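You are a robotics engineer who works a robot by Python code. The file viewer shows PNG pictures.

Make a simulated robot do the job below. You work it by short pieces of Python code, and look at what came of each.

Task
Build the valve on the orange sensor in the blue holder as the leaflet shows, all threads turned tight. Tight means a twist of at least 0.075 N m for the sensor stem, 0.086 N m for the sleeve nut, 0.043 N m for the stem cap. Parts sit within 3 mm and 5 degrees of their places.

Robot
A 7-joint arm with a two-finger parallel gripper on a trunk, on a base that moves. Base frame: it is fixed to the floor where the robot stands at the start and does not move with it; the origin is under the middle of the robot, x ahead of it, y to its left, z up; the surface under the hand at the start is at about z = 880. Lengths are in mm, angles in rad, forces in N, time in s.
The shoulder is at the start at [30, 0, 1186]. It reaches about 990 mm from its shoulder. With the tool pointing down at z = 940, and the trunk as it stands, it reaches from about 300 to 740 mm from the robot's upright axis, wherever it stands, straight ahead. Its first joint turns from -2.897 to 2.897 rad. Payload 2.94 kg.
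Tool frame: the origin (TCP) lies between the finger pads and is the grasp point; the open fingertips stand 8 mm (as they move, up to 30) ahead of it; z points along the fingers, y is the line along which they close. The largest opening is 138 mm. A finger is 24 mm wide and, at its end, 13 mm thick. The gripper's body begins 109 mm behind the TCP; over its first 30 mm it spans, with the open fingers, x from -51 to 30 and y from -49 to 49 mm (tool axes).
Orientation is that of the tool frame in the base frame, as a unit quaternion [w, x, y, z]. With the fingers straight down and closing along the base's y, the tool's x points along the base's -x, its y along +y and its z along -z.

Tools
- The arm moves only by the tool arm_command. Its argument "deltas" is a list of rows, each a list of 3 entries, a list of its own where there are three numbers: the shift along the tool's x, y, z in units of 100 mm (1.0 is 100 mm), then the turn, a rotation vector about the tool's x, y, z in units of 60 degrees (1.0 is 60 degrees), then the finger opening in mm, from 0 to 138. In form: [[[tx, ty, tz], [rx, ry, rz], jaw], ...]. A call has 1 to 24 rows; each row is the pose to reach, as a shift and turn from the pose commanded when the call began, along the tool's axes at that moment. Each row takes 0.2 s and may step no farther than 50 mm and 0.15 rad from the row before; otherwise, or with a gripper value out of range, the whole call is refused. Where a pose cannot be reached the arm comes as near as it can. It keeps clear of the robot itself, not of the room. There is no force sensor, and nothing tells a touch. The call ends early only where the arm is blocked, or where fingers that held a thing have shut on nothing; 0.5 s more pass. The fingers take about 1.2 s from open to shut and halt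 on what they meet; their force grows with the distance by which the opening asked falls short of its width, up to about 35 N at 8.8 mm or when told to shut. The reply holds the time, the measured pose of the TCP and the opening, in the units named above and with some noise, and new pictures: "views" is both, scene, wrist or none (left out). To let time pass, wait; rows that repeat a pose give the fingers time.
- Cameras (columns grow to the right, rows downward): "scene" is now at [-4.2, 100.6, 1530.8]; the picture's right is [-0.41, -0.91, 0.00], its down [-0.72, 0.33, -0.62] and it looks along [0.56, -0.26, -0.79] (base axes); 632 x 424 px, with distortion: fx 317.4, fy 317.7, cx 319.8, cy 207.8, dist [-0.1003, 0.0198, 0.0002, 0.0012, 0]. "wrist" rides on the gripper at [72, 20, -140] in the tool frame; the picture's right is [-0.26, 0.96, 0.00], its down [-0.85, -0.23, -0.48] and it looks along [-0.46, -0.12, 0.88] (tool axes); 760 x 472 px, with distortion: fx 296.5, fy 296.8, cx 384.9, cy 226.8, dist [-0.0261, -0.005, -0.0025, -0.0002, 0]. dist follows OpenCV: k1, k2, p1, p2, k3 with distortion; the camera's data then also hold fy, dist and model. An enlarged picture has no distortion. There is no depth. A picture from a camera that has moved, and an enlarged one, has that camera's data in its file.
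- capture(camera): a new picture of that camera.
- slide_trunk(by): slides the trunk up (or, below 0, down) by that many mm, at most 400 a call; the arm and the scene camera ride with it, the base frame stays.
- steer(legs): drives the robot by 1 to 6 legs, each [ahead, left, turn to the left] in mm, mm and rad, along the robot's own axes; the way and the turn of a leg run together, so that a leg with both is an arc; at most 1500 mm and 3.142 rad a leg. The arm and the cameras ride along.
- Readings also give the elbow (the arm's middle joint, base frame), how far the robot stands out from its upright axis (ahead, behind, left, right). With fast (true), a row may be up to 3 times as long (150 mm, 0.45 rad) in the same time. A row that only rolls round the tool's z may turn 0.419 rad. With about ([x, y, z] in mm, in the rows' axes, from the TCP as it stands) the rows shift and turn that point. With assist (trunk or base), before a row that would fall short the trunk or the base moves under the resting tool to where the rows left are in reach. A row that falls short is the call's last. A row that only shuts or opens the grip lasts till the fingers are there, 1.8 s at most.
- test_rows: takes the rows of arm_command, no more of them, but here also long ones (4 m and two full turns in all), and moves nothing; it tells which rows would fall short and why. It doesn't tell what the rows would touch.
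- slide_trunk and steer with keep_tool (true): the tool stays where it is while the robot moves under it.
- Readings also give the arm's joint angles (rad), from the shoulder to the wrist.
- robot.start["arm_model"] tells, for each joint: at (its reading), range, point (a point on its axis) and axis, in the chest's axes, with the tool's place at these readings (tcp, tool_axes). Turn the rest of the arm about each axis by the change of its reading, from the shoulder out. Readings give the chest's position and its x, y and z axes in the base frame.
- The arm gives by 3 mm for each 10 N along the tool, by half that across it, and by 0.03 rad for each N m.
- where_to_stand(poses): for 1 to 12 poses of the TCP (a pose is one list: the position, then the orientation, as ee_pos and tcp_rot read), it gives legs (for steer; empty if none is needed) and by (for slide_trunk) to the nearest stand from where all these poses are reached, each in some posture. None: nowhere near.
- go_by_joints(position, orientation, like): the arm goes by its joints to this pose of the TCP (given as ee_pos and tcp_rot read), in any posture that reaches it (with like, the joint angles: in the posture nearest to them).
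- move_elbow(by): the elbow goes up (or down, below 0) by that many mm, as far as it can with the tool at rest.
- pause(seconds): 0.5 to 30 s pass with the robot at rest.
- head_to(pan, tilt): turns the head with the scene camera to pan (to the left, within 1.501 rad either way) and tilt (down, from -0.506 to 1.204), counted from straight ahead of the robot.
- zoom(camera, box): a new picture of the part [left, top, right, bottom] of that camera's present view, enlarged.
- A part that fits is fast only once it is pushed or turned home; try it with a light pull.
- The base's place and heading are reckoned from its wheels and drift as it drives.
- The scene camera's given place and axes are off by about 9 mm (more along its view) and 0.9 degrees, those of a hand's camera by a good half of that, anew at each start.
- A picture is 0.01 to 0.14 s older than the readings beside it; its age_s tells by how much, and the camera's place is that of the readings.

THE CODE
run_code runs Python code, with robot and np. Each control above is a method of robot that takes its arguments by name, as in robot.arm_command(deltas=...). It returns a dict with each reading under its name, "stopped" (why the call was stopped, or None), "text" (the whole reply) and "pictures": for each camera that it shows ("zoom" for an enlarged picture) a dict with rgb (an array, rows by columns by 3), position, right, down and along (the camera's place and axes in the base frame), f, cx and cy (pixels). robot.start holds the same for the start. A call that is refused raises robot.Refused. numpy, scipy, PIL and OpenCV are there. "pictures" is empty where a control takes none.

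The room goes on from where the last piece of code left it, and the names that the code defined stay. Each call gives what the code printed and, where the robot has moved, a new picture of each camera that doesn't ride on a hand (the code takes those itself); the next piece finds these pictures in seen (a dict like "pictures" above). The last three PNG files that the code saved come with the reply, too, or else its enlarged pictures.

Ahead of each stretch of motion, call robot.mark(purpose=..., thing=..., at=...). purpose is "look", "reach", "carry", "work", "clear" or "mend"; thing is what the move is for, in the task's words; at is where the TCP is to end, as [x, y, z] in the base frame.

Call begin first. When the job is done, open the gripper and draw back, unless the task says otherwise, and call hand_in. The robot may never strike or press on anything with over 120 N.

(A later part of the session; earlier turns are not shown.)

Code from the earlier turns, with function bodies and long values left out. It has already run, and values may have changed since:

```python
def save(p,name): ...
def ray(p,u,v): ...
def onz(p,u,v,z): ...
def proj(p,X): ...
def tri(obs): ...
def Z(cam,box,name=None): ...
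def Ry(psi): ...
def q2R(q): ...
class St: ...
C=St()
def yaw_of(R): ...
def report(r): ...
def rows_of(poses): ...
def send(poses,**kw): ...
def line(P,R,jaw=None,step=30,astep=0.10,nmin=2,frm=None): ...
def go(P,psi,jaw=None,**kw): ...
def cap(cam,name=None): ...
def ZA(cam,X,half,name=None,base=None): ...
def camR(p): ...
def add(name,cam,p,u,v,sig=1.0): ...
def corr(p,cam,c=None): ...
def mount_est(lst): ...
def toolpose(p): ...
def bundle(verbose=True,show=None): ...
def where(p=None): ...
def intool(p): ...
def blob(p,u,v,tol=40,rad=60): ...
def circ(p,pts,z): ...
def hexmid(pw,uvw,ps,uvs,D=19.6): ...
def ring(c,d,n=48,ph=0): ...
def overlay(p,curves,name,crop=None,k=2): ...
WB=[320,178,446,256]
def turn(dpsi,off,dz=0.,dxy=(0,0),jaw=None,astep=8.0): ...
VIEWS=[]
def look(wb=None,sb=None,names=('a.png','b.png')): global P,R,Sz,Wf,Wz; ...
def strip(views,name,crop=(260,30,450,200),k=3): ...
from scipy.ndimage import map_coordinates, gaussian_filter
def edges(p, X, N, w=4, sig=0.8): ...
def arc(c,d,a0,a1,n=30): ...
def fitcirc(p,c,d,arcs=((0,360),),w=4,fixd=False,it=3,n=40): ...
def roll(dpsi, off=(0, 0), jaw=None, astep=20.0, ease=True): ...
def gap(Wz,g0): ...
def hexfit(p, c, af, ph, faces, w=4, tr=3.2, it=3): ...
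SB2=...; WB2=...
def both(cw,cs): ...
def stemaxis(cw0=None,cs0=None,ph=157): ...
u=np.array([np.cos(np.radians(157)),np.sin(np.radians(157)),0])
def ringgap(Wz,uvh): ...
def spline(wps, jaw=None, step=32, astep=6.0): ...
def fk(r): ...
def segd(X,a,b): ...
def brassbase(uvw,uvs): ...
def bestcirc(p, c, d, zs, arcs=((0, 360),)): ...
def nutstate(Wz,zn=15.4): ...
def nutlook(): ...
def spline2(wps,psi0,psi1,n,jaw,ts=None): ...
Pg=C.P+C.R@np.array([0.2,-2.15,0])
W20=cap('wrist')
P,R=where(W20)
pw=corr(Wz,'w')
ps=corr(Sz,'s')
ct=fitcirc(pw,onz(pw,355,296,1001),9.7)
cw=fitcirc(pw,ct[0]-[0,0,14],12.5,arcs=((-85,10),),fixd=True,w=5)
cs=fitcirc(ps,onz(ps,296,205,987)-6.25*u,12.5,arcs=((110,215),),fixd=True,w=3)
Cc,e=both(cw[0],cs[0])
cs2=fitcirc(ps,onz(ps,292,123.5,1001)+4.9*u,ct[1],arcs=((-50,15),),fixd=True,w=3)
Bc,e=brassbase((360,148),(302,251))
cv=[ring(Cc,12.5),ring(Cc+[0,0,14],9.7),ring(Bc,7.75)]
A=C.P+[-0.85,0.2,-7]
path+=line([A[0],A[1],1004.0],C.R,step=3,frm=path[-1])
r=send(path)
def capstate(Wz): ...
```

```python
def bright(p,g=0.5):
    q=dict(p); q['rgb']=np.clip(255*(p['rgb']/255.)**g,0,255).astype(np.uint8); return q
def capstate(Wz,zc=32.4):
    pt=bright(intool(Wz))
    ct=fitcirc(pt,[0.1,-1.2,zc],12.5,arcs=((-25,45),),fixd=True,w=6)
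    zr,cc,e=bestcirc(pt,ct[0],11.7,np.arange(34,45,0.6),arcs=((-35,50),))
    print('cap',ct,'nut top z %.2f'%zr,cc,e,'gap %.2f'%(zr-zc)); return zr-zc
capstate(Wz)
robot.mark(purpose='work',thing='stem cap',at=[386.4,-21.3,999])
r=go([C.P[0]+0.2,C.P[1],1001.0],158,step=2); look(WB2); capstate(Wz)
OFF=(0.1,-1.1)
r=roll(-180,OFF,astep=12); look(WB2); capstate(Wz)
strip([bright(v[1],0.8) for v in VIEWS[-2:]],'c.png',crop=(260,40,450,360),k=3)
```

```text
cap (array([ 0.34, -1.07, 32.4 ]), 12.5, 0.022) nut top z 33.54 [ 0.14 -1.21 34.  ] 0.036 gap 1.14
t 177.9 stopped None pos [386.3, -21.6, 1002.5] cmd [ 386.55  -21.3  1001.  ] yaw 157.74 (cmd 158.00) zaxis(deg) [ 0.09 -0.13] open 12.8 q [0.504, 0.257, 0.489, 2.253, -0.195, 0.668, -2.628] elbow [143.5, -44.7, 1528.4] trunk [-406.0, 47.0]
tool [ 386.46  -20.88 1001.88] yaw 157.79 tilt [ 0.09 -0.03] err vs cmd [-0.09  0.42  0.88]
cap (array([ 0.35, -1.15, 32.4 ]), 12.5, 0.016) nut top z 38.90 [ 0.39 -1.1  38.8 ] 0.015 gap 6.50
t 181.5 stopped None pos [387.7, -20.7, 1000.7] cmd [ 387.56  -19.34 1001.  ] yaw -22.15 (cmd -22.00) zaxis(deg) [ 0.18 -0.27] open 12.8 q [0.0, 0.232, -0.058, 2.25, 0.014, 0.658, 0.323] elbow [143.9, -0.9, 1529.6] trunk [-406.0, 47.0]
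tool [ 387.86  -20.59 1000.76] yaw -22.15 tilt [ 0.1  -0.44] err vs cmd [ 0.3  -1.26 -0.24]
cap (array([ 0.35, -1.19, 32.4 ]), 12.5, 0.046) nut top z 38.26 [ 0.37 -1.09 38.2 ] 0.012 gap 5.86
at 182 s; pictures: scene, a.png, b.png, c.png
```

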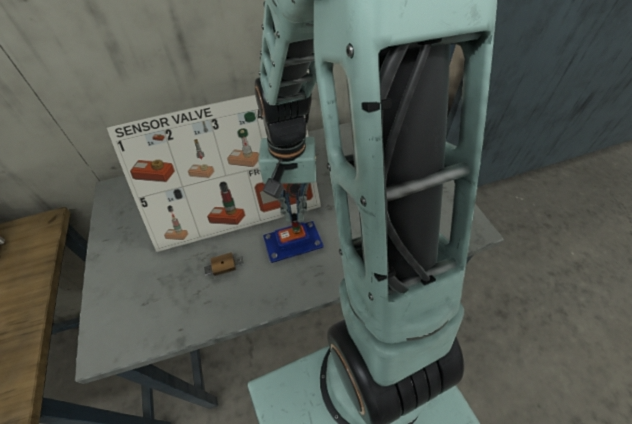

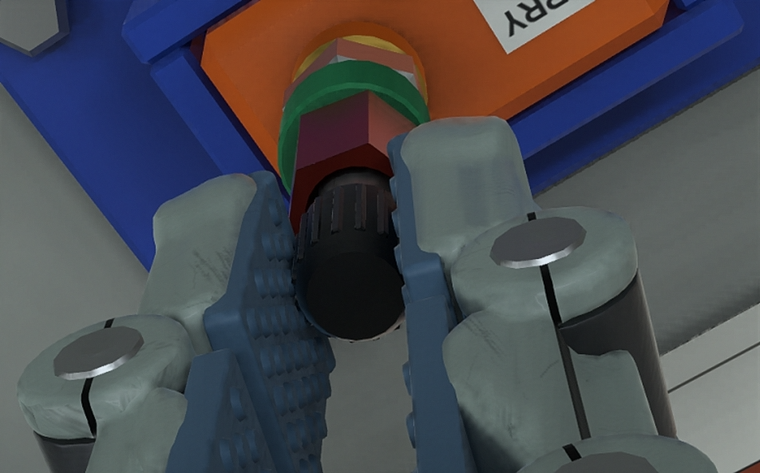

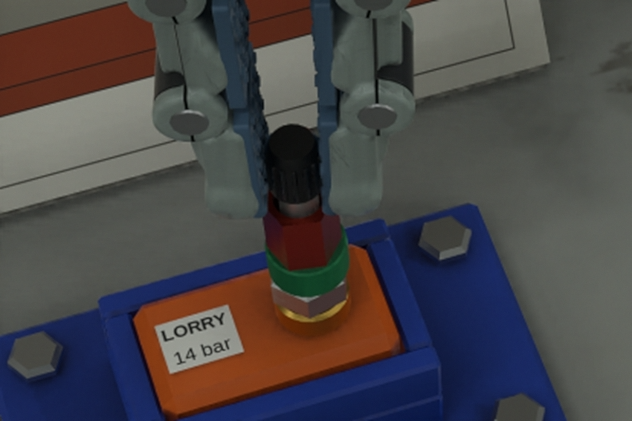

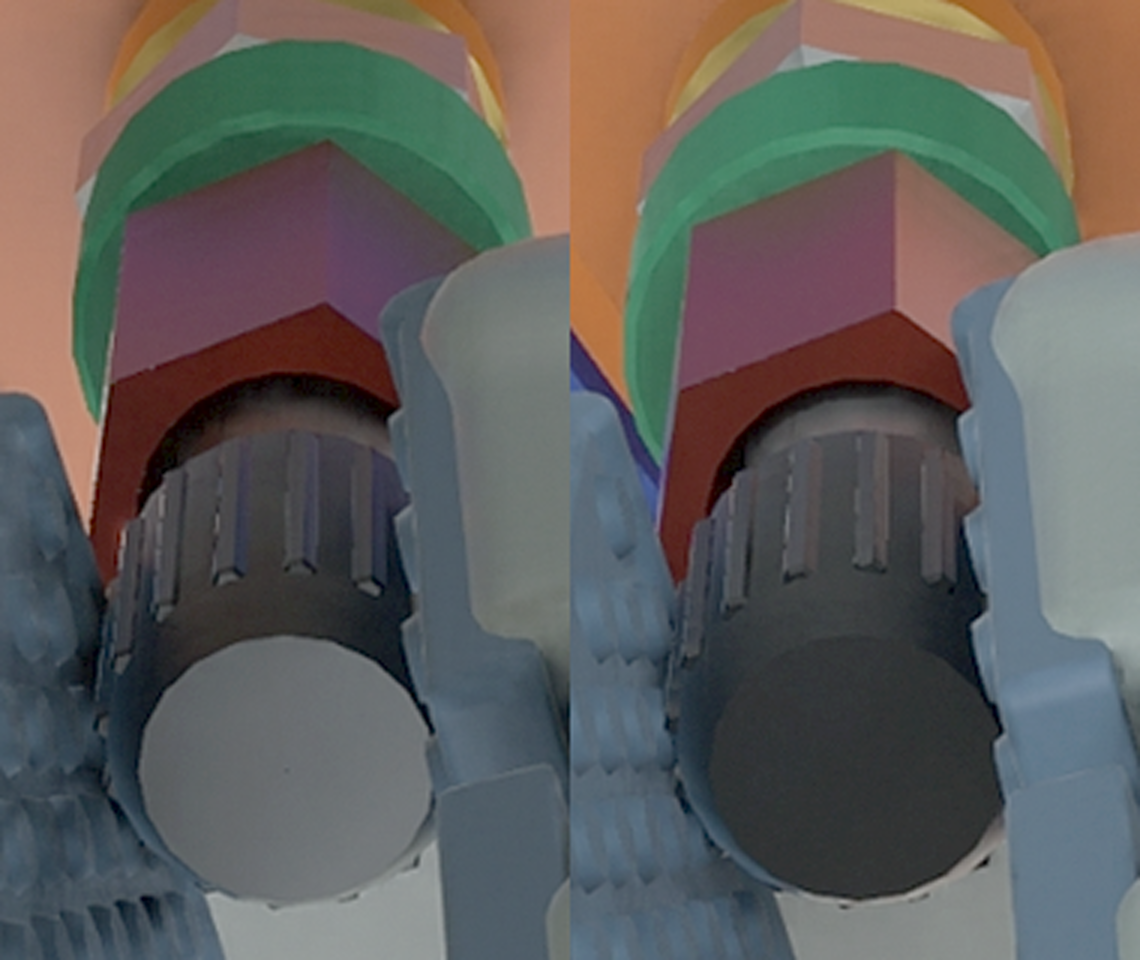

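```python
def ribs(Wz,c=(0.35,-1.12),z=(25,29)):
    pt=bright(intool(Wz)); a=np.arange(-40,60,0.5); im=pt['rgb'].astype(float).mean(2); prof=0
    for zz in np.linspace(*z,9):
        uv=proj(pt,np.array([c[0],c[1],zz])+6.45*np.stack([np.cos(np.radians(a)),np.sin(np.radians(a)),0*a],1)); prof=prof+map_coordinates(im,[uv[:,1],uv[:,0]],order=1)
    prof=prof-gaussian_filter(prof,25); out=[]
    for per in (20,22.5):
        cc=(prof*np.hanning(len(a))*np.exp(2j*np.pi*a/per)).sum(); out.append((per,round(abs(cc)),round(float(np.angle(cc)/2/np.pi*per%per),1)))
    print('ribs',out); return out
for v in VIEWS[-2:]: ribs(v[1])
OFF=(0.3,-1.1)
r=turn(-180,OFF,dz=-2.0,dxy=(0.5,-0.1)); look(WB2); capstate(Wz); ribs(Wz)
strip([bright(v[1],0.8) for v in VIEWS[-3:]],'c.png',crop=(260,40,450,360),k=3)
```

```text
ribs [(20, 1313, 18.0), (22.5, 1836, 17.4)]
ribs [(20, 2801, 18.7), (22.5, 3053, 19.1)]
t 186.5 stopped None pos [386.7, -20.6, 1000.0] cmd [386.68 -21.25 999.  ] yaw 158.10 (cmd 158.00) zaxis(deg) [ 0. -0.] open 12.8 q [-0.798, 0.379, -0.969, 2.251, 0.476, 0.728, 3.019] elbow [157.1, 87.0, 1508.8] trunk [-406.0, 47.0]
tool [386.73 -20.1  999.74] yaw 158.17 tilt [-0.    0.04] err vs cmd [0.05 1.15 0.74]
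cap (array([ 0.32, -1.07, 32.4 ]), 12.5, 0.025) nut top z 37.81 [ 0.4  -1.03 37.6 ] 0.012 gap 5.41
ribs [(20, 1802, 17.2), (22.5, 2877, 17.2)]
at 186 s; pictures: scene, a.png, b.png, c.png
```

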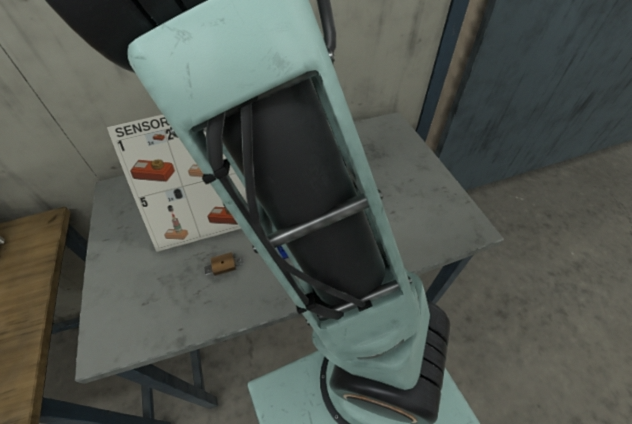

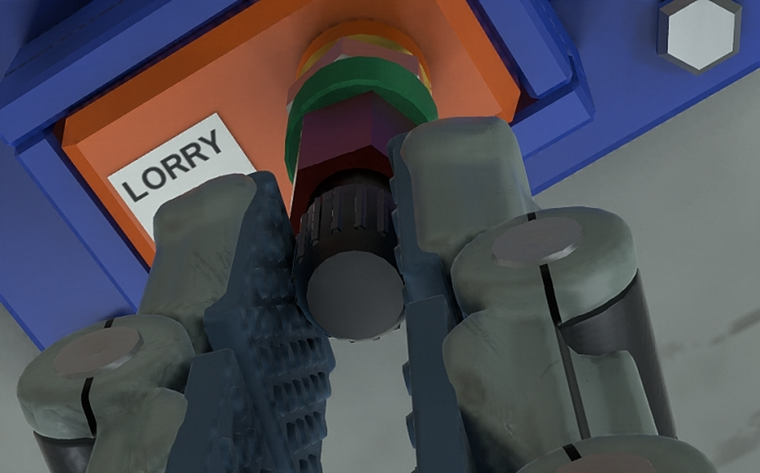

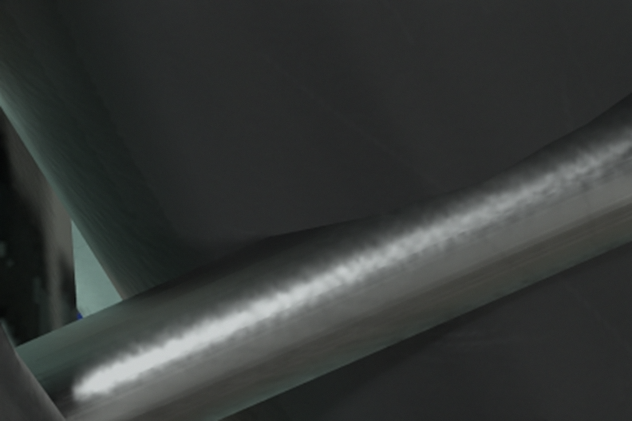

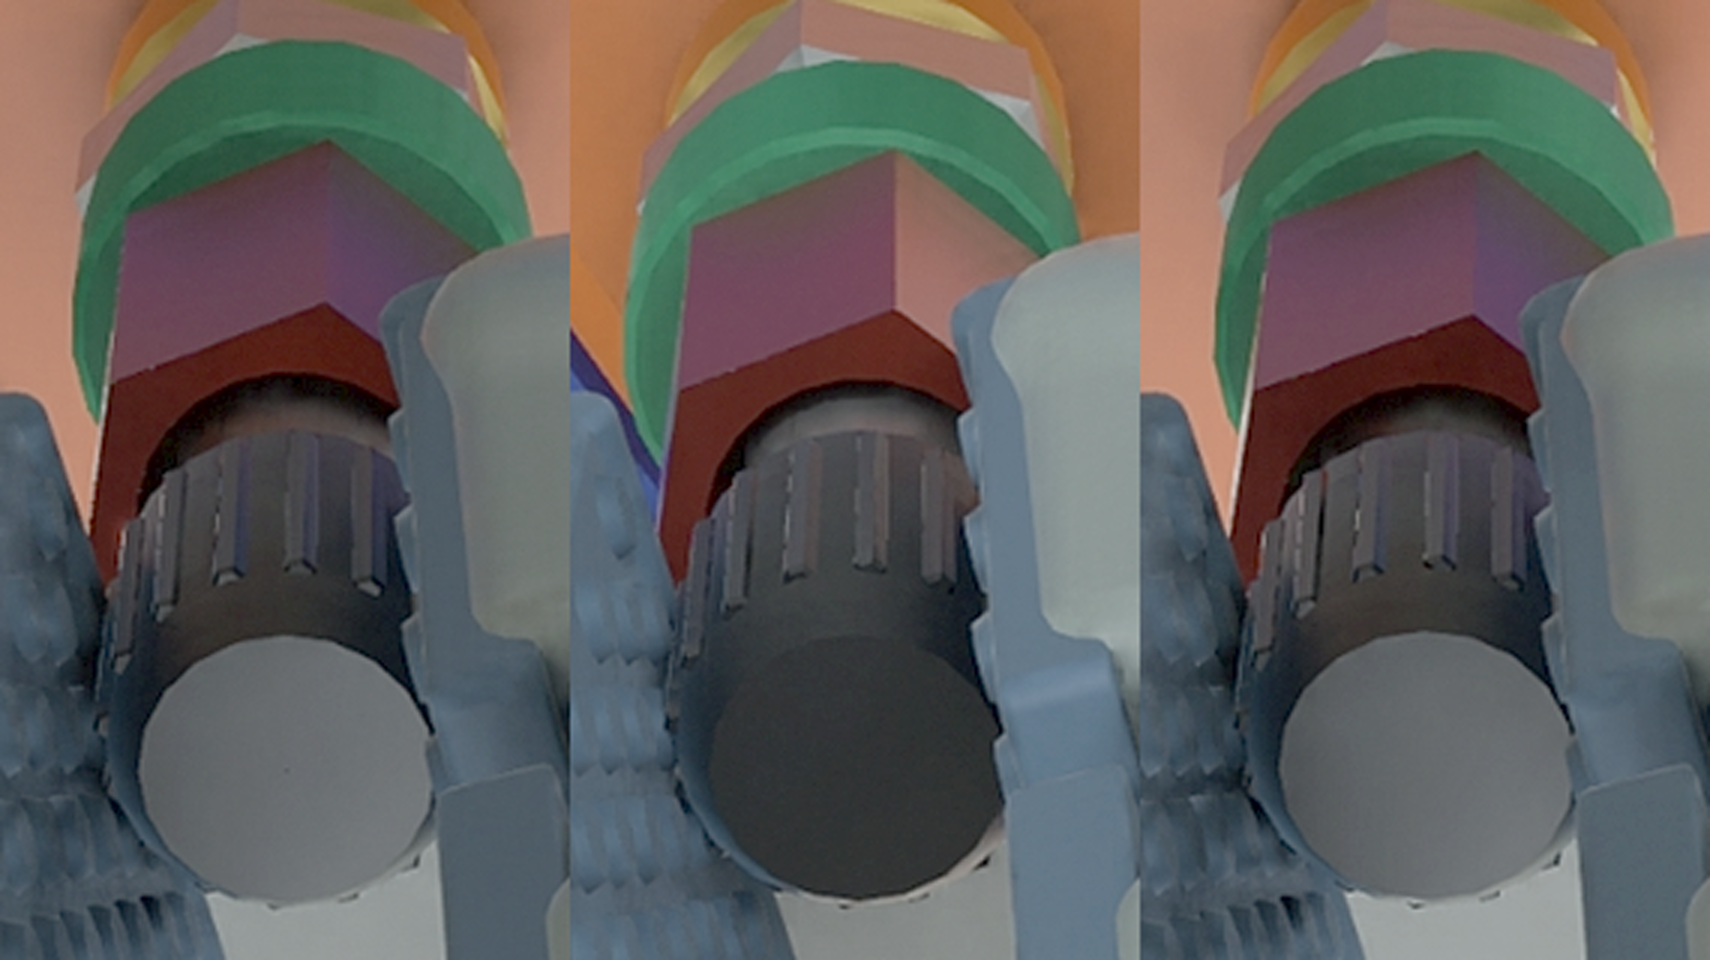

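```python
def capstate(Wz):
    pt=bright(intool(Wz))
    ct=fitcirc(pt,[0.3,-1.1,32.4],12.5,arcs=((-25,45),),fixd=True,w=7)
    zr,cc,e=bestcirc(pt,ct[0],11.7,np.arange(34.5,40,0.5),arcs=((-35,50),))
    ph=ribs(Wz,ct[0][:2])[1][2]
    print('cap',ct,'nut top z %.2f'%zr,cc,e,'gap %.2f'%(zr-32.4)); return zr-32.4,ph
def capstroke(zc,segs,back):
    global r
    r=send([(np.array([C.P[0],C.P[1],zc]),C.R,24)]); r=roll(back,OFF); r=send([(C.P,C.R,8)])
    look(WB2); g,ph0=capstate(Wz); n=1
    for d in segs:
        r=roll(-d,OFF,astep=15); look(WB2); g,ph=capstate(Wz); n+=1
        if r['stopped'] or abs((ph-ph0+11.25)%22.5-11.25)>3.5: print('SLIP'); break
    strip([bright(v[1],0.8) for v in VIEWS[-n:]],'c.png',crop=(260,40,450,360),k=3)
capstroke(999.3,(170,170),360)
```

```text
t 187.0 stopped None pos [386.8, -20.3, 1000.1] cmd [386.68 -21.25 999.3 ] yaw 157.99 (cmd 158.00) zaxis(deg) [ 0. -0.] open 24.0 q [-0.833, 0.398, -1.012, 2.251, 0.511, 0.738, 2.99] elbow [158.5, 92.5, 1511.5] trunk [-406.0, 47.0]
t 191.2 stopped None pos [386.8, -20.5, 999.6] cmd [386.68 -21.25 999.3 ] yaw 158.21 (cmd 158.00) zaxis(deg) [ 0. -0.] open 24.0 q [0.267, 0.239, 0.229, 2.253, -0.089, 0.656, -2.735] elbow [146.4, -20.7, 1530.4] trunk [-406.0, 47.0]
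t 192.4 stopped None pos [386.8, -20.5, 999.5] cmd [386.68 -21.25 999.3 ] yaw 157.99 (cmd 158.00) zaxis(deg) [ 0. -0.] open 12.6 q [0.267, 0.239, 0.229, 2.253, -0.089, 0.656, -2.731] elbow [146.4, -20.7, 1530.4] trunk [-406.0, 47.0]
tool [386.77 -20.02 999.26] yaw 158.06 tilt [0.06 0.03] err vs cmd [ 0.09  1.23 -0.04]
ribs [(20, 1939, 7.3), (22.5, 1515, 5.9)]
cap (array([ 0.19,  0.05, 32.4 ]), 12.5, 0.112) nut top z 33.73 [-0.13 -0.38 34.5 ] 0.108 gap 1.33
t 195.5 stopped None pos [388.2, -20.4, 999.8] cmd [387.89 -19.33 999.3 ] yaw -12.06 (cmd -12.00) zaxis(deg) [ 0.33 -0.15] open 12.6 q [-0.223, 0.244, -0.304, 2.253, 0.117, 0.653, 0.045] elbow [148.2, 14.6, 1526.9] trunk [-406.0, 47.0]
tool [387.14 -20.49 999.1 ] yaw -12.11 tilt [ 0.37 -0.12] err vs cmd [-0.75 -1.16 -0.2 ]
ribs [(20, 1192, 15.6), (22.5, 1366, 17.9)]
cap (array([13.09, -2.14, 32.4 ]), 12.5, 0.151) nut top z 35.12 [12.61 -1.85 36.5 ] 0.173 gap 2.72
SLIP
at 195 s; pictures: scene, a.png, b.png, c.png
```

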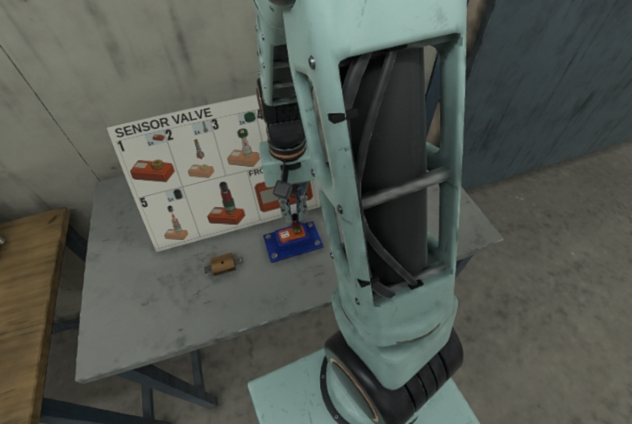

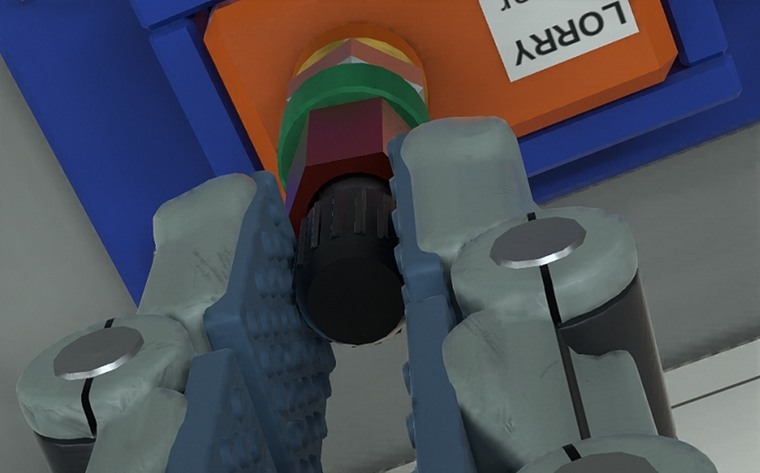

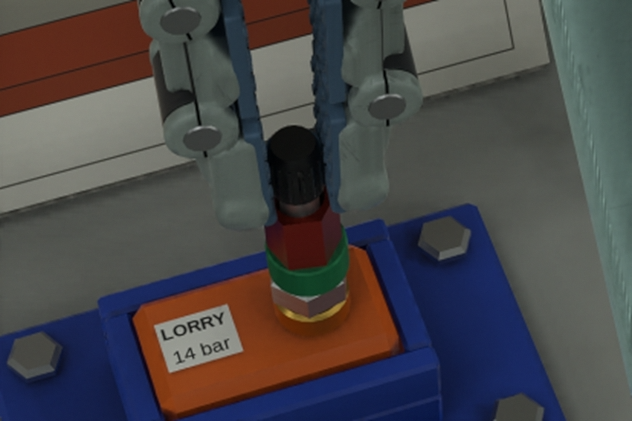

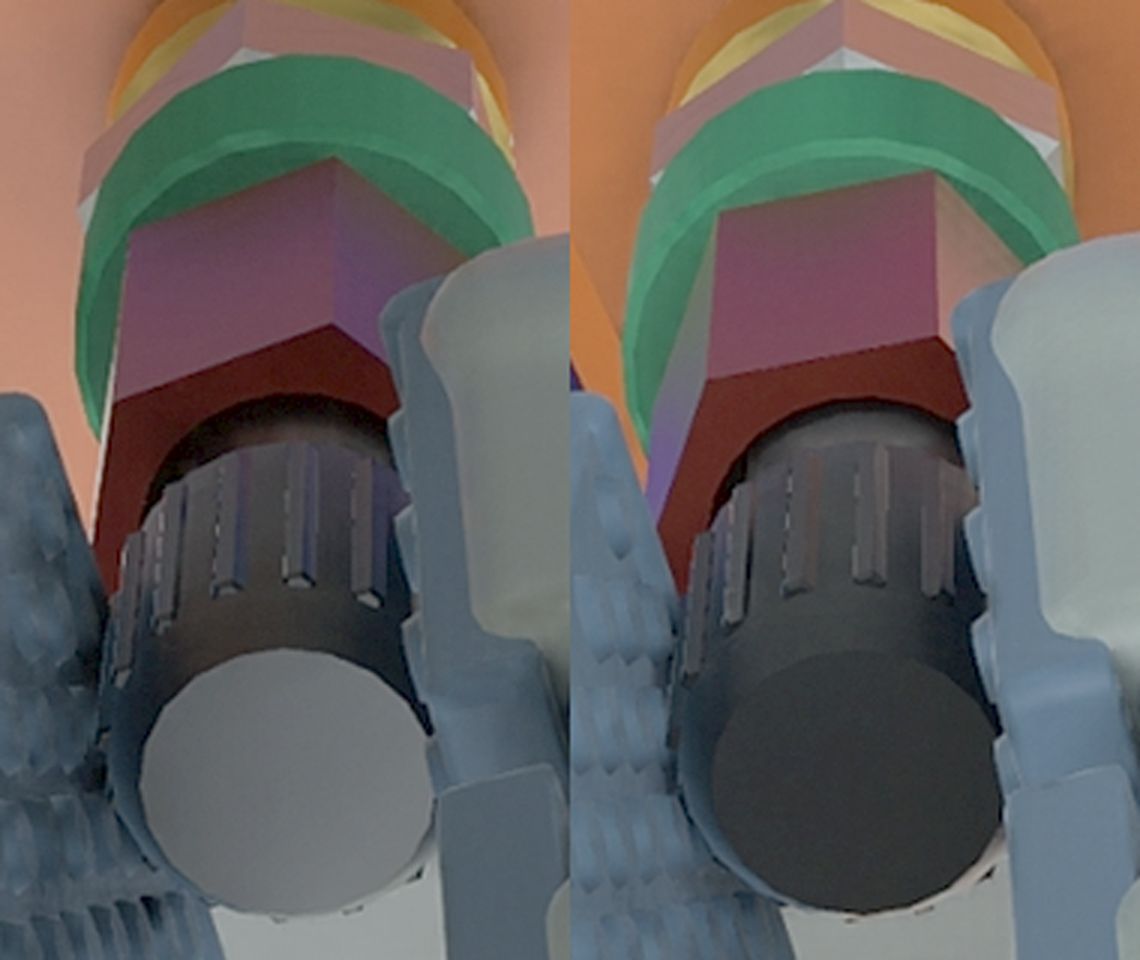

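```python
def capstate(Wz):
    im=gaussian_filter(bright(Wz)['rgb'].astype(float),(0.7,0.7,0))
    def sub(g,lo):
        i=int(np.argmax(g[1:-1]))+1; return lo+i+0.5*(g[i-1]-g[i+1])/(g[i-1]-2*g[i]+g[i+1])
    col=im[:,360:369].mean(1); vb=sub(np.gradient(col.mean(1))[325:355],325)
    col=im[:,352:364].mean(1); red=col[:,0]-col[:,1]; vn=sub(-np.gradient(red)[160:190],160)
    g=(vb-338.5)*0.235-(vn-164.5)/3.75+6.5
    ph=ribs(Wz,(0.3-(vb-338.5)/11,-1.1))[1][2]
    print('cap far edge %.1f nut bore %.1f gap %.2f'%(vb,vn,g)); return g,ph
for v in VIEWS[-5:]: g,ph0=capstate(v[1])
r=roll(-170,OFF,astep=15); look(WB2); g,ph=capstate(Wz)
strip([bright(v[1],0.8) for v in VIEWS[-3:]],'c.png',crop=(260,40,450,360),k=3)
```

```text
ribs [(20, 1500, 17.2), (22.5, 1970, 16.7)]
cap far edge 340.1 nut bore 165.1 gap 6.72
ribs [(20, 2835, 18.2), (22.5, 3094, 18.6)]
cap far edge 338.7 nut bore 167.9 gap 5.64
ribs [(20, 1851, 16.9), (22.5, 2896, 16.7)]
cap far edge 338.8 nut bore 169.3 gap 5.30
ribs [(20, 1543, 16.2), (22.5, 1964, 15.5)]
cap far edge 344.5 nut bore 171.8 gap 5.95
ribs [(20, 1463, 17.4), (22.5, 1808, 17.3)]
cap far edge 343.6 nut bore 173.5 gap 5.30
t 198.4 stopped None pos [386.0, -21.4, 999.5] cmd [387.03 -21.43 999.3 ] yaw 177.94 (cmd 178.00) zaxis(deg) [0.   0.23] open 12.6 q [-0.759, 0.363, -0.927, 2.25, 0.454, 0.719, 2.691] elbow [156.0, 81.1, 1514.8] trunk [-406.0, 47.0]
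tool [ 388.4   -20.21 1000.13] yaw 178.06 tilt [0.08 0.31] err vs cmd [1.37 1.22 0.83]
ribs [(20, 1089, 15.3), (22.5, 2083, 14.2)]
cap far edge 343.1 nut bore 175.5 gap 4.64
at 198 s; pictures: scene, a.png, b.png, c.png
```

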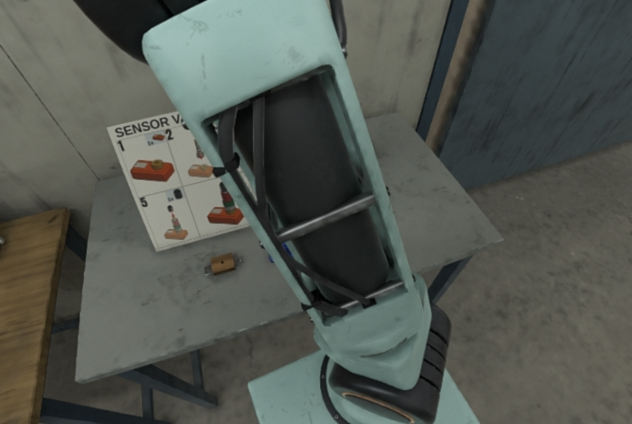

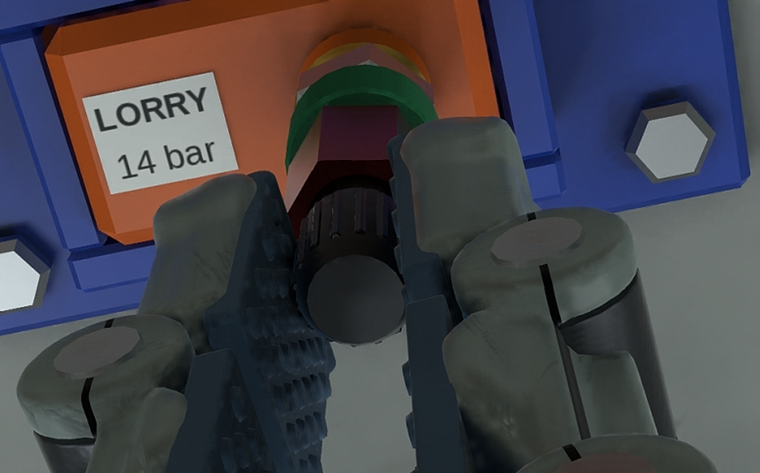

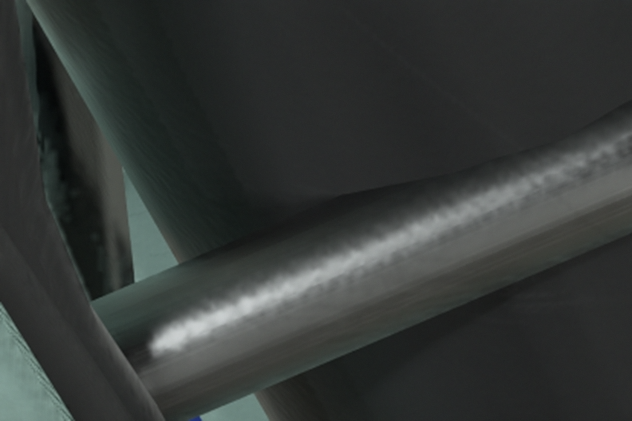

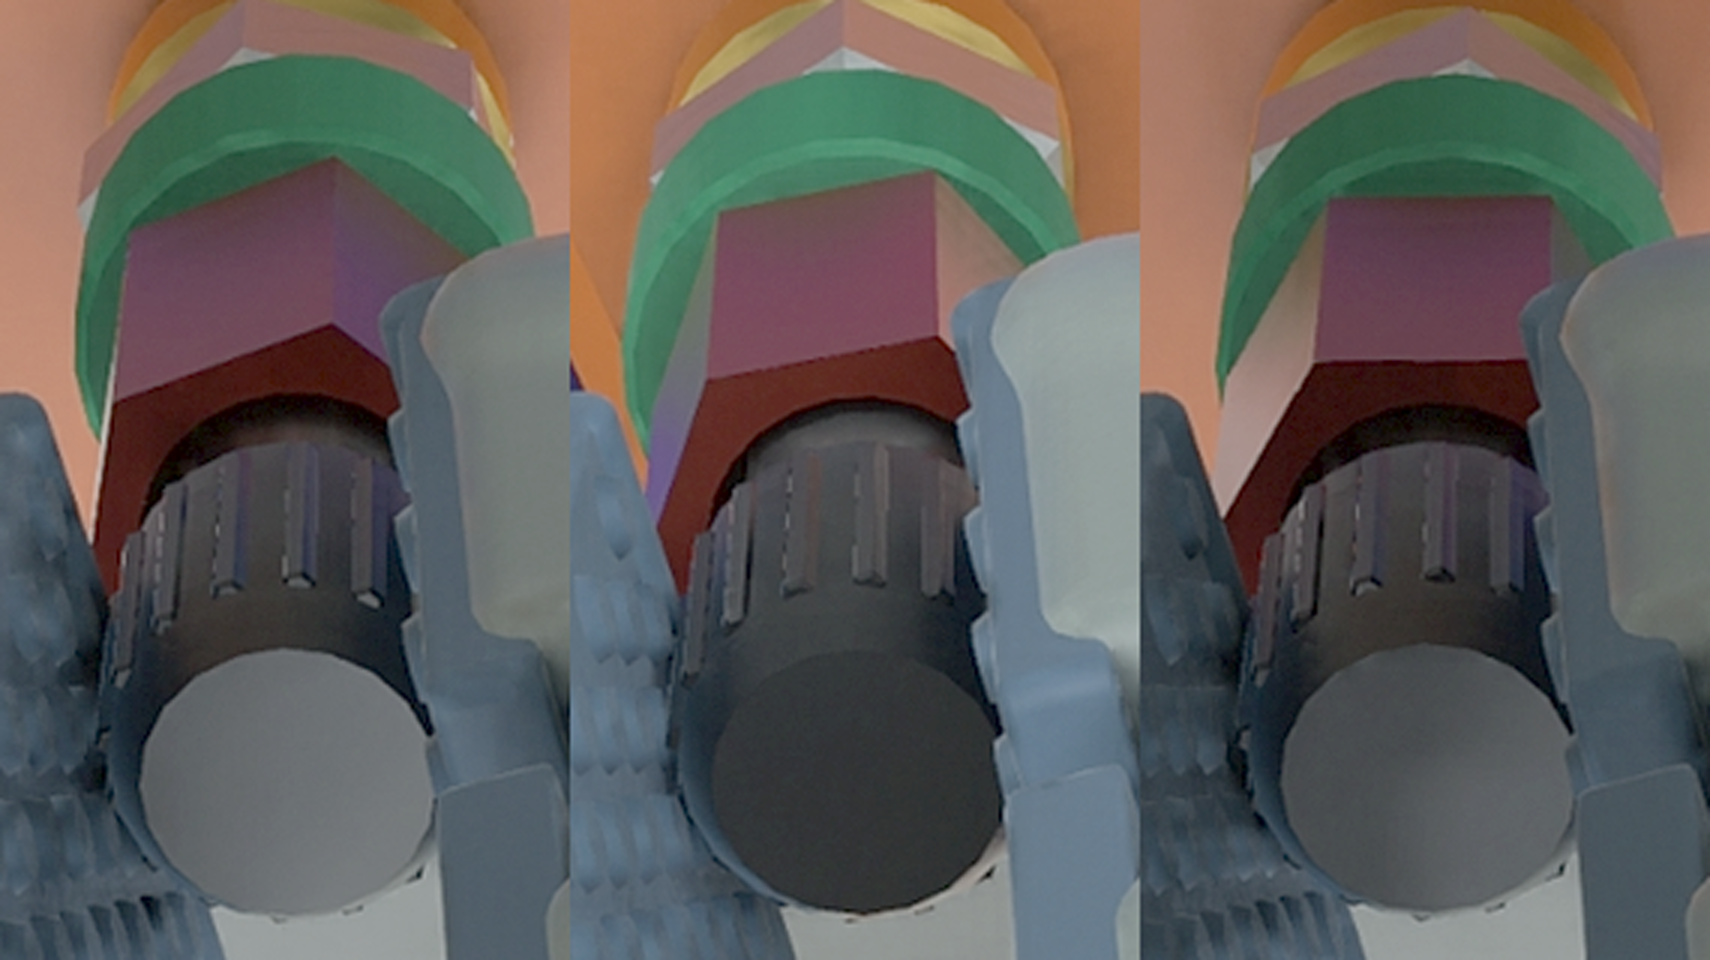

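```python
def capstroke(zc,segs,back):
    global r
    r=send([(np.array([C.P[0],C.P[1],zc]),C.R,24)]); r=roll(back,OFF); r=send([(C.P,C.R,8)])
    look(WB2); g,ph0=capstate(Wz); n=1
    for d in segs:
        r=roll(-d,OFF,astep=15); look(WB2); g,ph=capstate(Wz); n+=1
        if r['stopped'] or abs((ph-ph0+11.25)%22.5-11.25)>4: print('SLIP'); break
    strip([bright(v[1],0.8) for v in VIEWS[-n:]],'c.png',crop=(260,40,450,360),k=3)
capstroke(998.6,(170,170),337.5)
```

```text
t 199.0 stopped None pos [386.0, -21.4, 999.5] cmd [387.03 -21.43 998.6 ] yaw 178.05 (cmd 178.00) zaxis(deg) [0.   0.23] open 24.0 q [-0.759, 0.365, -0.925, 2.25, 0.454, 0.719, 2.691] elbow [156.0, 81.1, 1514.8] trunk [-406.0, 47.0]
t 203.0 stopped None pos [386.4, -21.0, 999.1] cmd [386.64 -21.22 998.6 ] yaw 155.76 (cmd 155.50) zaxis(deg) [-0.14 -0.09] open 24.0 q [0.232, 0.241, 0.192, 2.25, -0.077, 0.66, -2.702] elbow [146.8, -22.9, 1526.5] trunk [-406.0, 47.0]
t 203.8 stopped None pos [386.4, -21.0, 999.1] cmd [386.64 -21.22 998.6 ] yaw 155.76 (cmd 155.50) zaxis(deg) [-0.14 -0.09] open 12.5 q [0.232, 0.241, 0.192, 2.25, -0.077, 0.66, -2.702] elbow [146.8, -22.9, 1526.5] trunk [-406.0, 47.0]
tool [387.26 -20.51 998.65] yaw 155.73 tilt [-0.18 -0.04] err vs cmd [0.62 0.71 0.05]
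ribs [(20, 1344, 12.9), (22.5, 1855, 14.5)]
cap far edge 344.3 nut bore 174.0 gap 5.34
t 206.8 stopped None pos [387.2, -18.9, 998.8] cmd [387.94 -19.35 998.6 ] yaw -14.82 (cmd -14.50) zaxis(deg) [-0.04 -0.34] open 11.9 q [-0.213, 0.246, -0.288, 2.246, 0.103, 0.661, 0.11] elbow [148.2, 14.4, 1526.8] trunk [-406.0, 47.0]
tool [388.5  -19.01 998.69] yaw -14.79 tilt [-0.11 -0.31] err vs cmd [0.56 0.34 0.09]
ribs [(20, 1087, 14.0), (22.5, 753, 17.0)]
cap far edge 343.1 nut bore 176.1 gap 4.49
t 209.7 stopped None pos [387.9, -20.2, 997.9] cmd [386.98 -21.42 998.6 ] yaw 175.30 (cmd 175.50) zaxis(deg) [ 0. -0.] open 11.9 q [-0.763, 0.365, -0.925, 2.253, 0.449, 0.714, 2.745] elbow [155.5, 83.2, 1515.5] trunk [-406.0, 47.0]
tool [386.92 -19.81 998.34] yaw 175.41 tilt [-0.04 -0.01] err vs cmd [-0.06  1.6  -0.26]
ribs [(20, 2046, 13.2), (22.5, 2002, 14.7)]
cap far edge 343.2 nut bore 176.8 gap 4.33
at 210 s; pictures: scene, a.png, b.png, c.png
```

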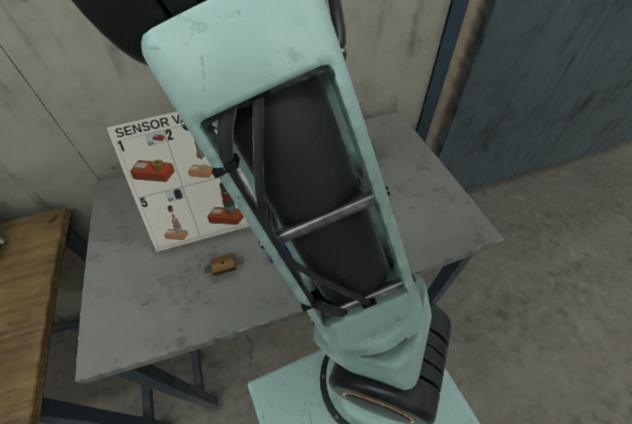

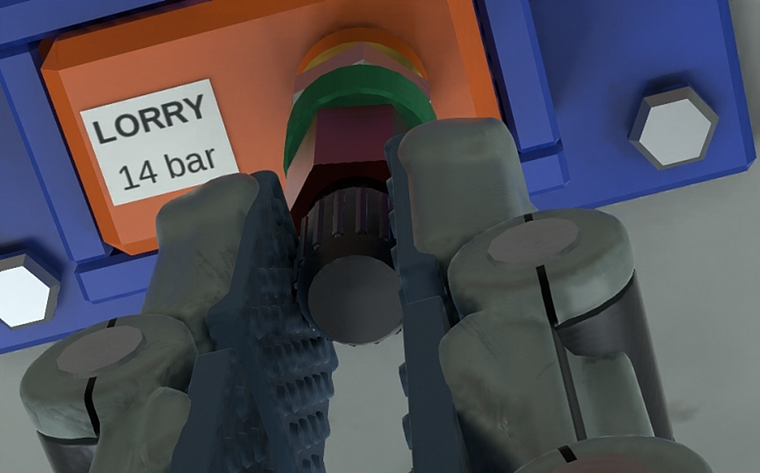

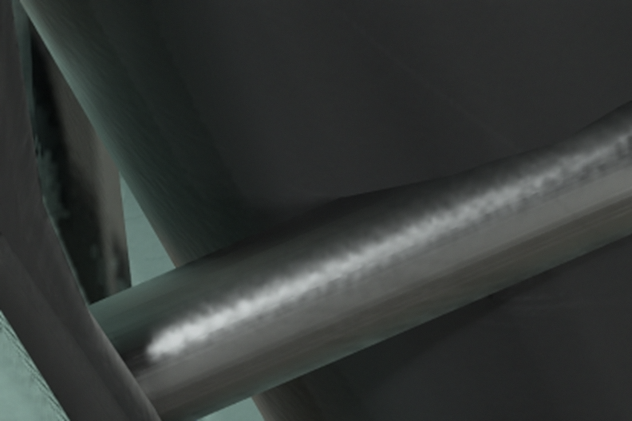

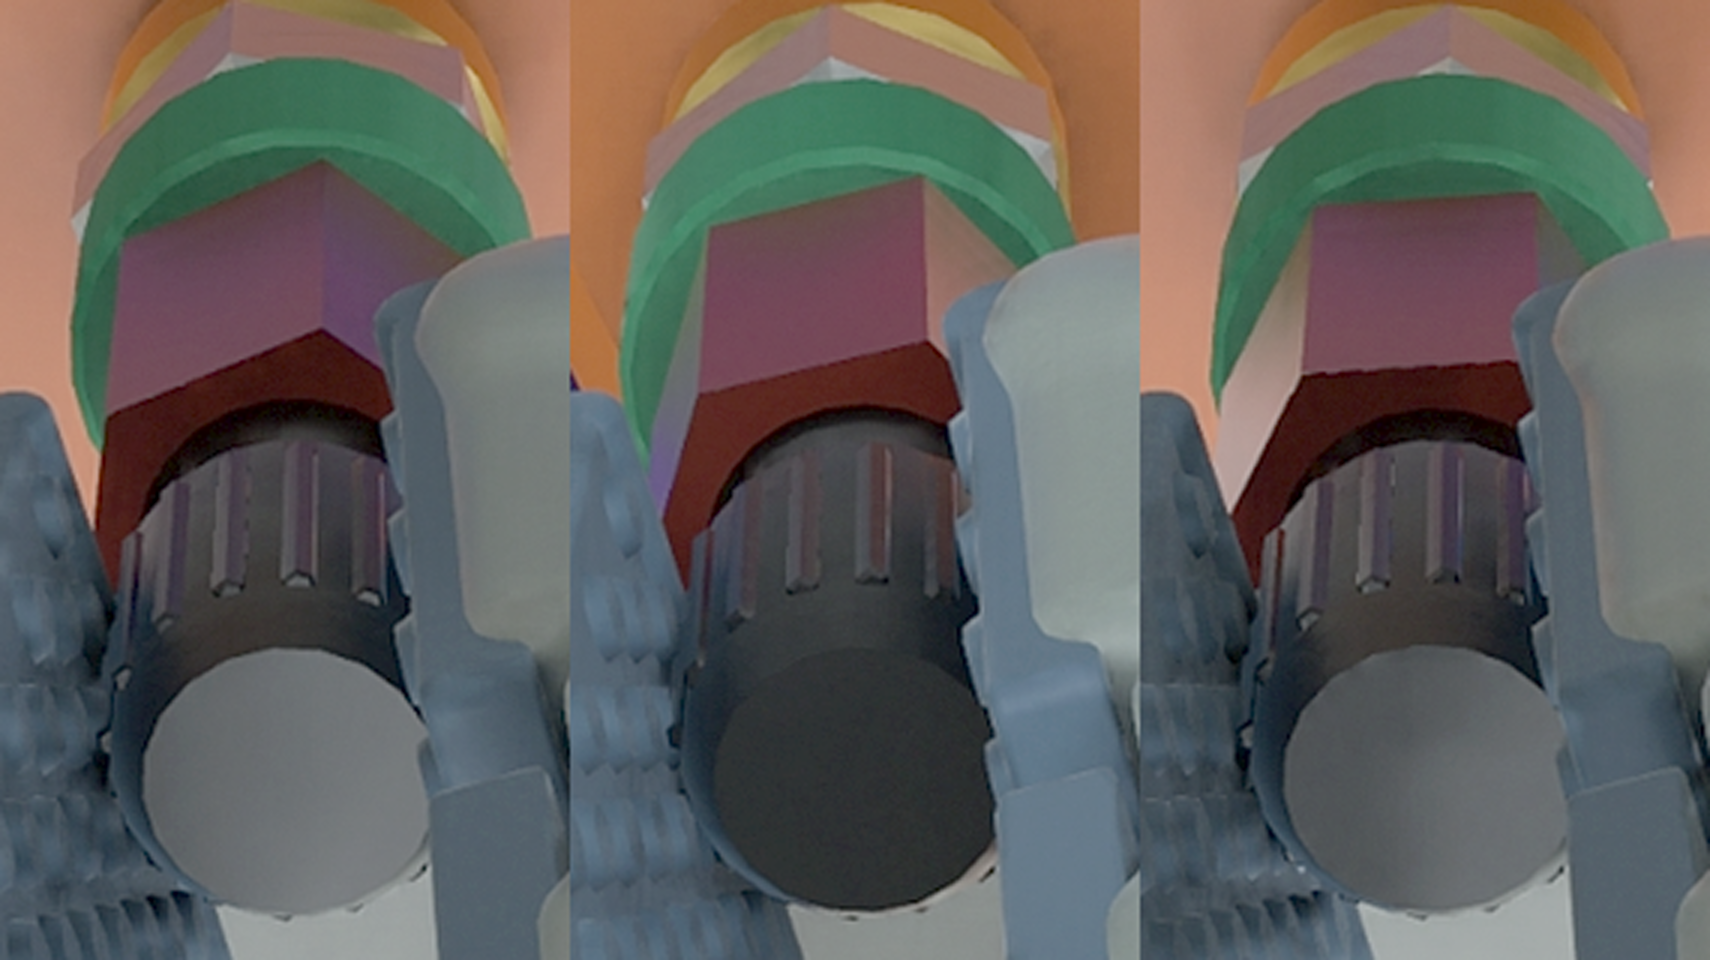

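```python
capstroke(997.9,(170,170),337.5)
```

```text
t 210.6 stopped None pos [386.7, -21.3, 998.5] cmd [386.98 -21.42 997.9 ] yaw 175.41 (cmd 175.50) zaxis(deg) [ 0. -0.] open 23.5 q [-0.759, 0.367, -0.92, 2.253, 0.452, 0.712, 2.742] elbow [156.5, 84.0, 1512.3] trunk [-406.0, 47.0]
t 214.6 stopped None pos [386.5, -21.2, 998.9] cmd [386.6  -21.19 997.9 ] yaw 153.04 (cmd 153.00) zaxis(deg) [-0.08  0.14] open 23.5 q [0.244, 0.244, 0.202, 2.251, -0.075, 0.654, -2.66] elbow [147.4, -22.9, 1526.4] trunk [-406.0, 47.0]
t 215.4 stopped None pos [386.5, -21.2, 998.8] cmd [386.6  -21.19 997.9 ] yaw 152.93 (cmd 153.00) zaxis(deg) [-0.08  0.14] open 12.7 q [0.244, 0.244, 0.201, 2.251, -0.075, 0.654, -2.66] elbow [147.4, -22.9, 1526.4] trunk [-406.0, 47.0]
tool [386.59 -20.53 997.37] yaw 152.92 tilt [-0.05  0.25] err vs cmd [-0.01  0.65 -0.53]
ribs [(20, 2570, 13.1), (22.5, 3156, 15.2)]
cap far edge 348.1 nut bore 180.0 gap 4.62
t 218.4 stopped None pos [387.0, -18.4, 998.7] cmd [387.98 -19.38 997.9 ] yaw -17.14 (cmd -17.00) zaxis(deg) [ 0.08 -0.24] open 12.7 q [-0.211, 0.246, -0.286, 2.253, 0.103, 0.653, 0.152] elbow [149.7, 15.3, 1526.5] trunk [-406.0, 47.0]
tool [387.24 -19.84 998.2 ] yaw -16.96 tilt [ 0.1 -0.4] err vs cmd [-0.73 -0.46  0.3 ]
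ribs [(20, 1642, 14.9), (22.5, 2256, 17.0)]
cap far edge 347.2 nut bore 182.2 gap 3.83
t 221.3 stopped None pos [387.4, -21.7, 997.7] cmd [386.94 -21.4  997.9 ] yaw 173.12 (cmd 173.00) zaxis(deg) [0.35 0.09] open 12.1 q [-0.778, 0.375, -0.946, 2.253, 0.473, 0.716, 2.759] elbow [155.3, 85.5, 1515.0] trunk [-406.0, 47.0]
tool [388.29 -20.9  997.02] yaw 173.22 tilt [0.1  0.09] err vs cmd [ 1.36  0.49 -0.88]
ribs [(20, 1596, 18.8), (22.5, 2516, 20.6)]
cap far edge 351.9 nut bore 186.0 gap 3.93
SLIP
at 221 s; pictures: scene, a.png, b.png, c.png
```

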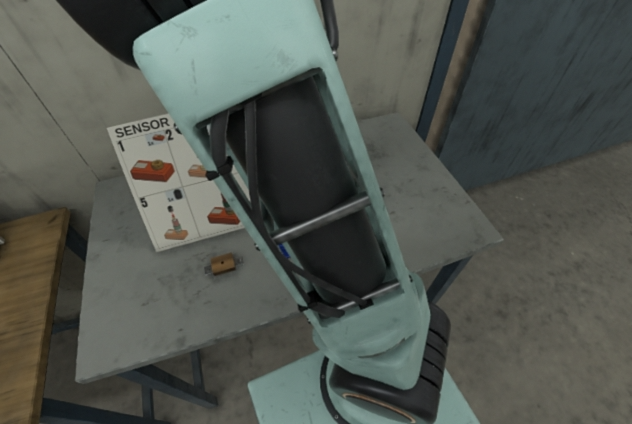

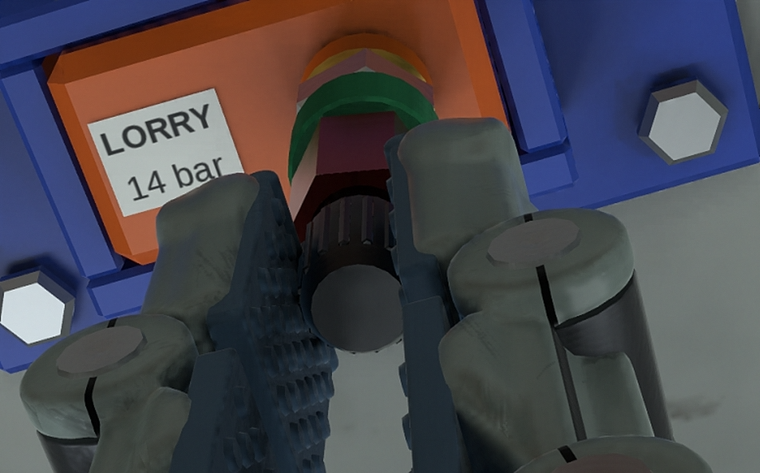

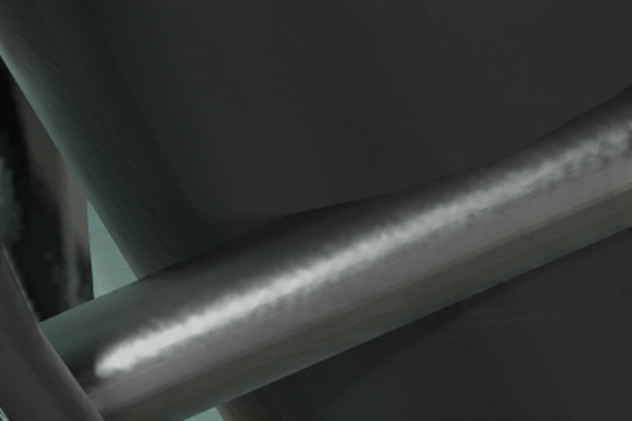

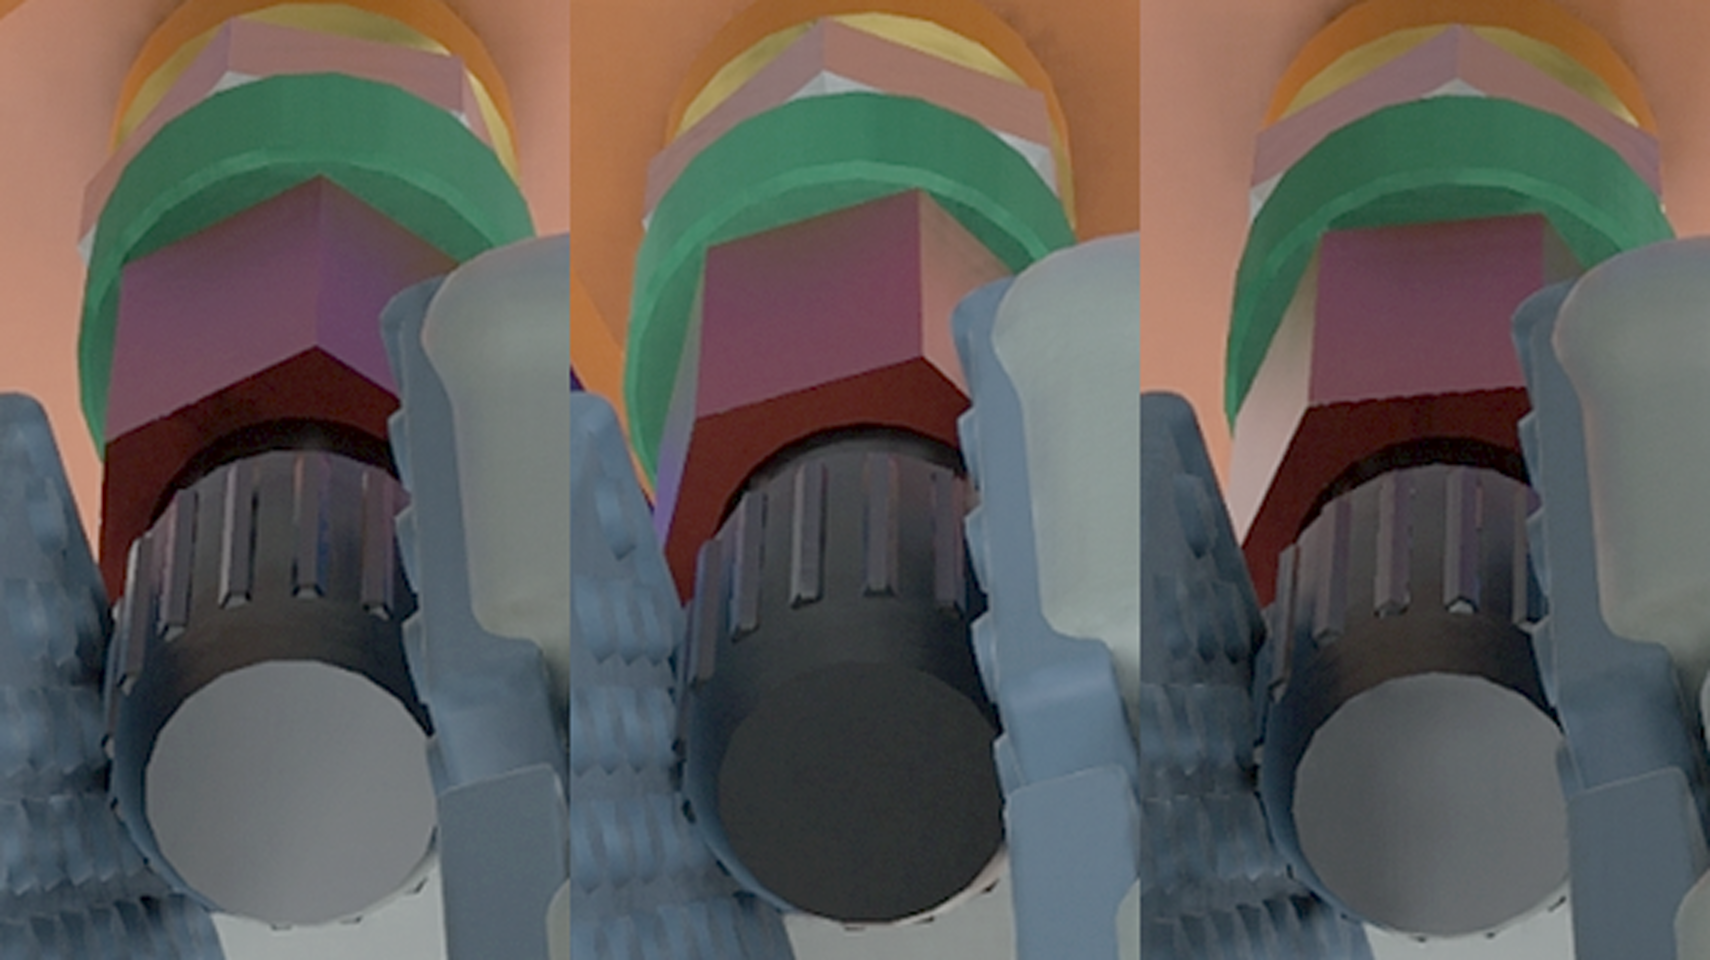

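```python
r=send([(C.P,C.R,4.8)]); look(WB2); capstate(Wz)
r=roll(-12,OFF,astep=4); look(WB2); capstate(Wz)
strip([bright(v[1],0.8) for v in VIEWS[-3:]],'c.png',crop=(260,40,450,360),k=3)
```

```text
t 221.9 stopped None pos [387.3, -21.7, 997.7] cmd [386.94 -21.4  997.9 ] yaw 173.23 (cmd 173.00) zaxis(deg) [ 0.23 -0.01] open 12.1 q [-0.777, 0.375, -0.946, 2.253, 0.473, 0.716, 2.758] elbow [155.3, 85.5, 1515.0] trunk [-406.0, 47.0]
tool [388.33 -20.9  996.91] yaw 173.36 tilt [0.1  0.08] err vs cmd [ 1.39  0.49 -0.99]
ribs [(20, 1487, 19.1), (22.5, 2602, 20.7)]
cap far edge 352.0 nut bore 185.9 gap 3.94
t 222.9 stopped None pos [387.0, -21.5, 997.8] cmd [386.73 -21.29 997.9 ] yaw 161.24 (cmd 161.00) zaxis(deg) [0.36 0.06] open 12.1 q [-0.864, 0.422, -1.054, 2.257, 0.557, 0.742, 2.892] elbow [155.6, 107.1, 1506.9] trunk [-406.0, 47.0]
tool [387.46 -20.72 998.72] yaw 161.34 tilt [0.3  0.06] err vs cmd [0.73 0.56 0.82]
ribs [(20, 2787, 8.6), (22.5, 3593, 8.3)]
cap far edge 350.4 nut bore 182.9 gap 4.40
at 223 s; pictures: scene, a.png, b.png, c.png
```

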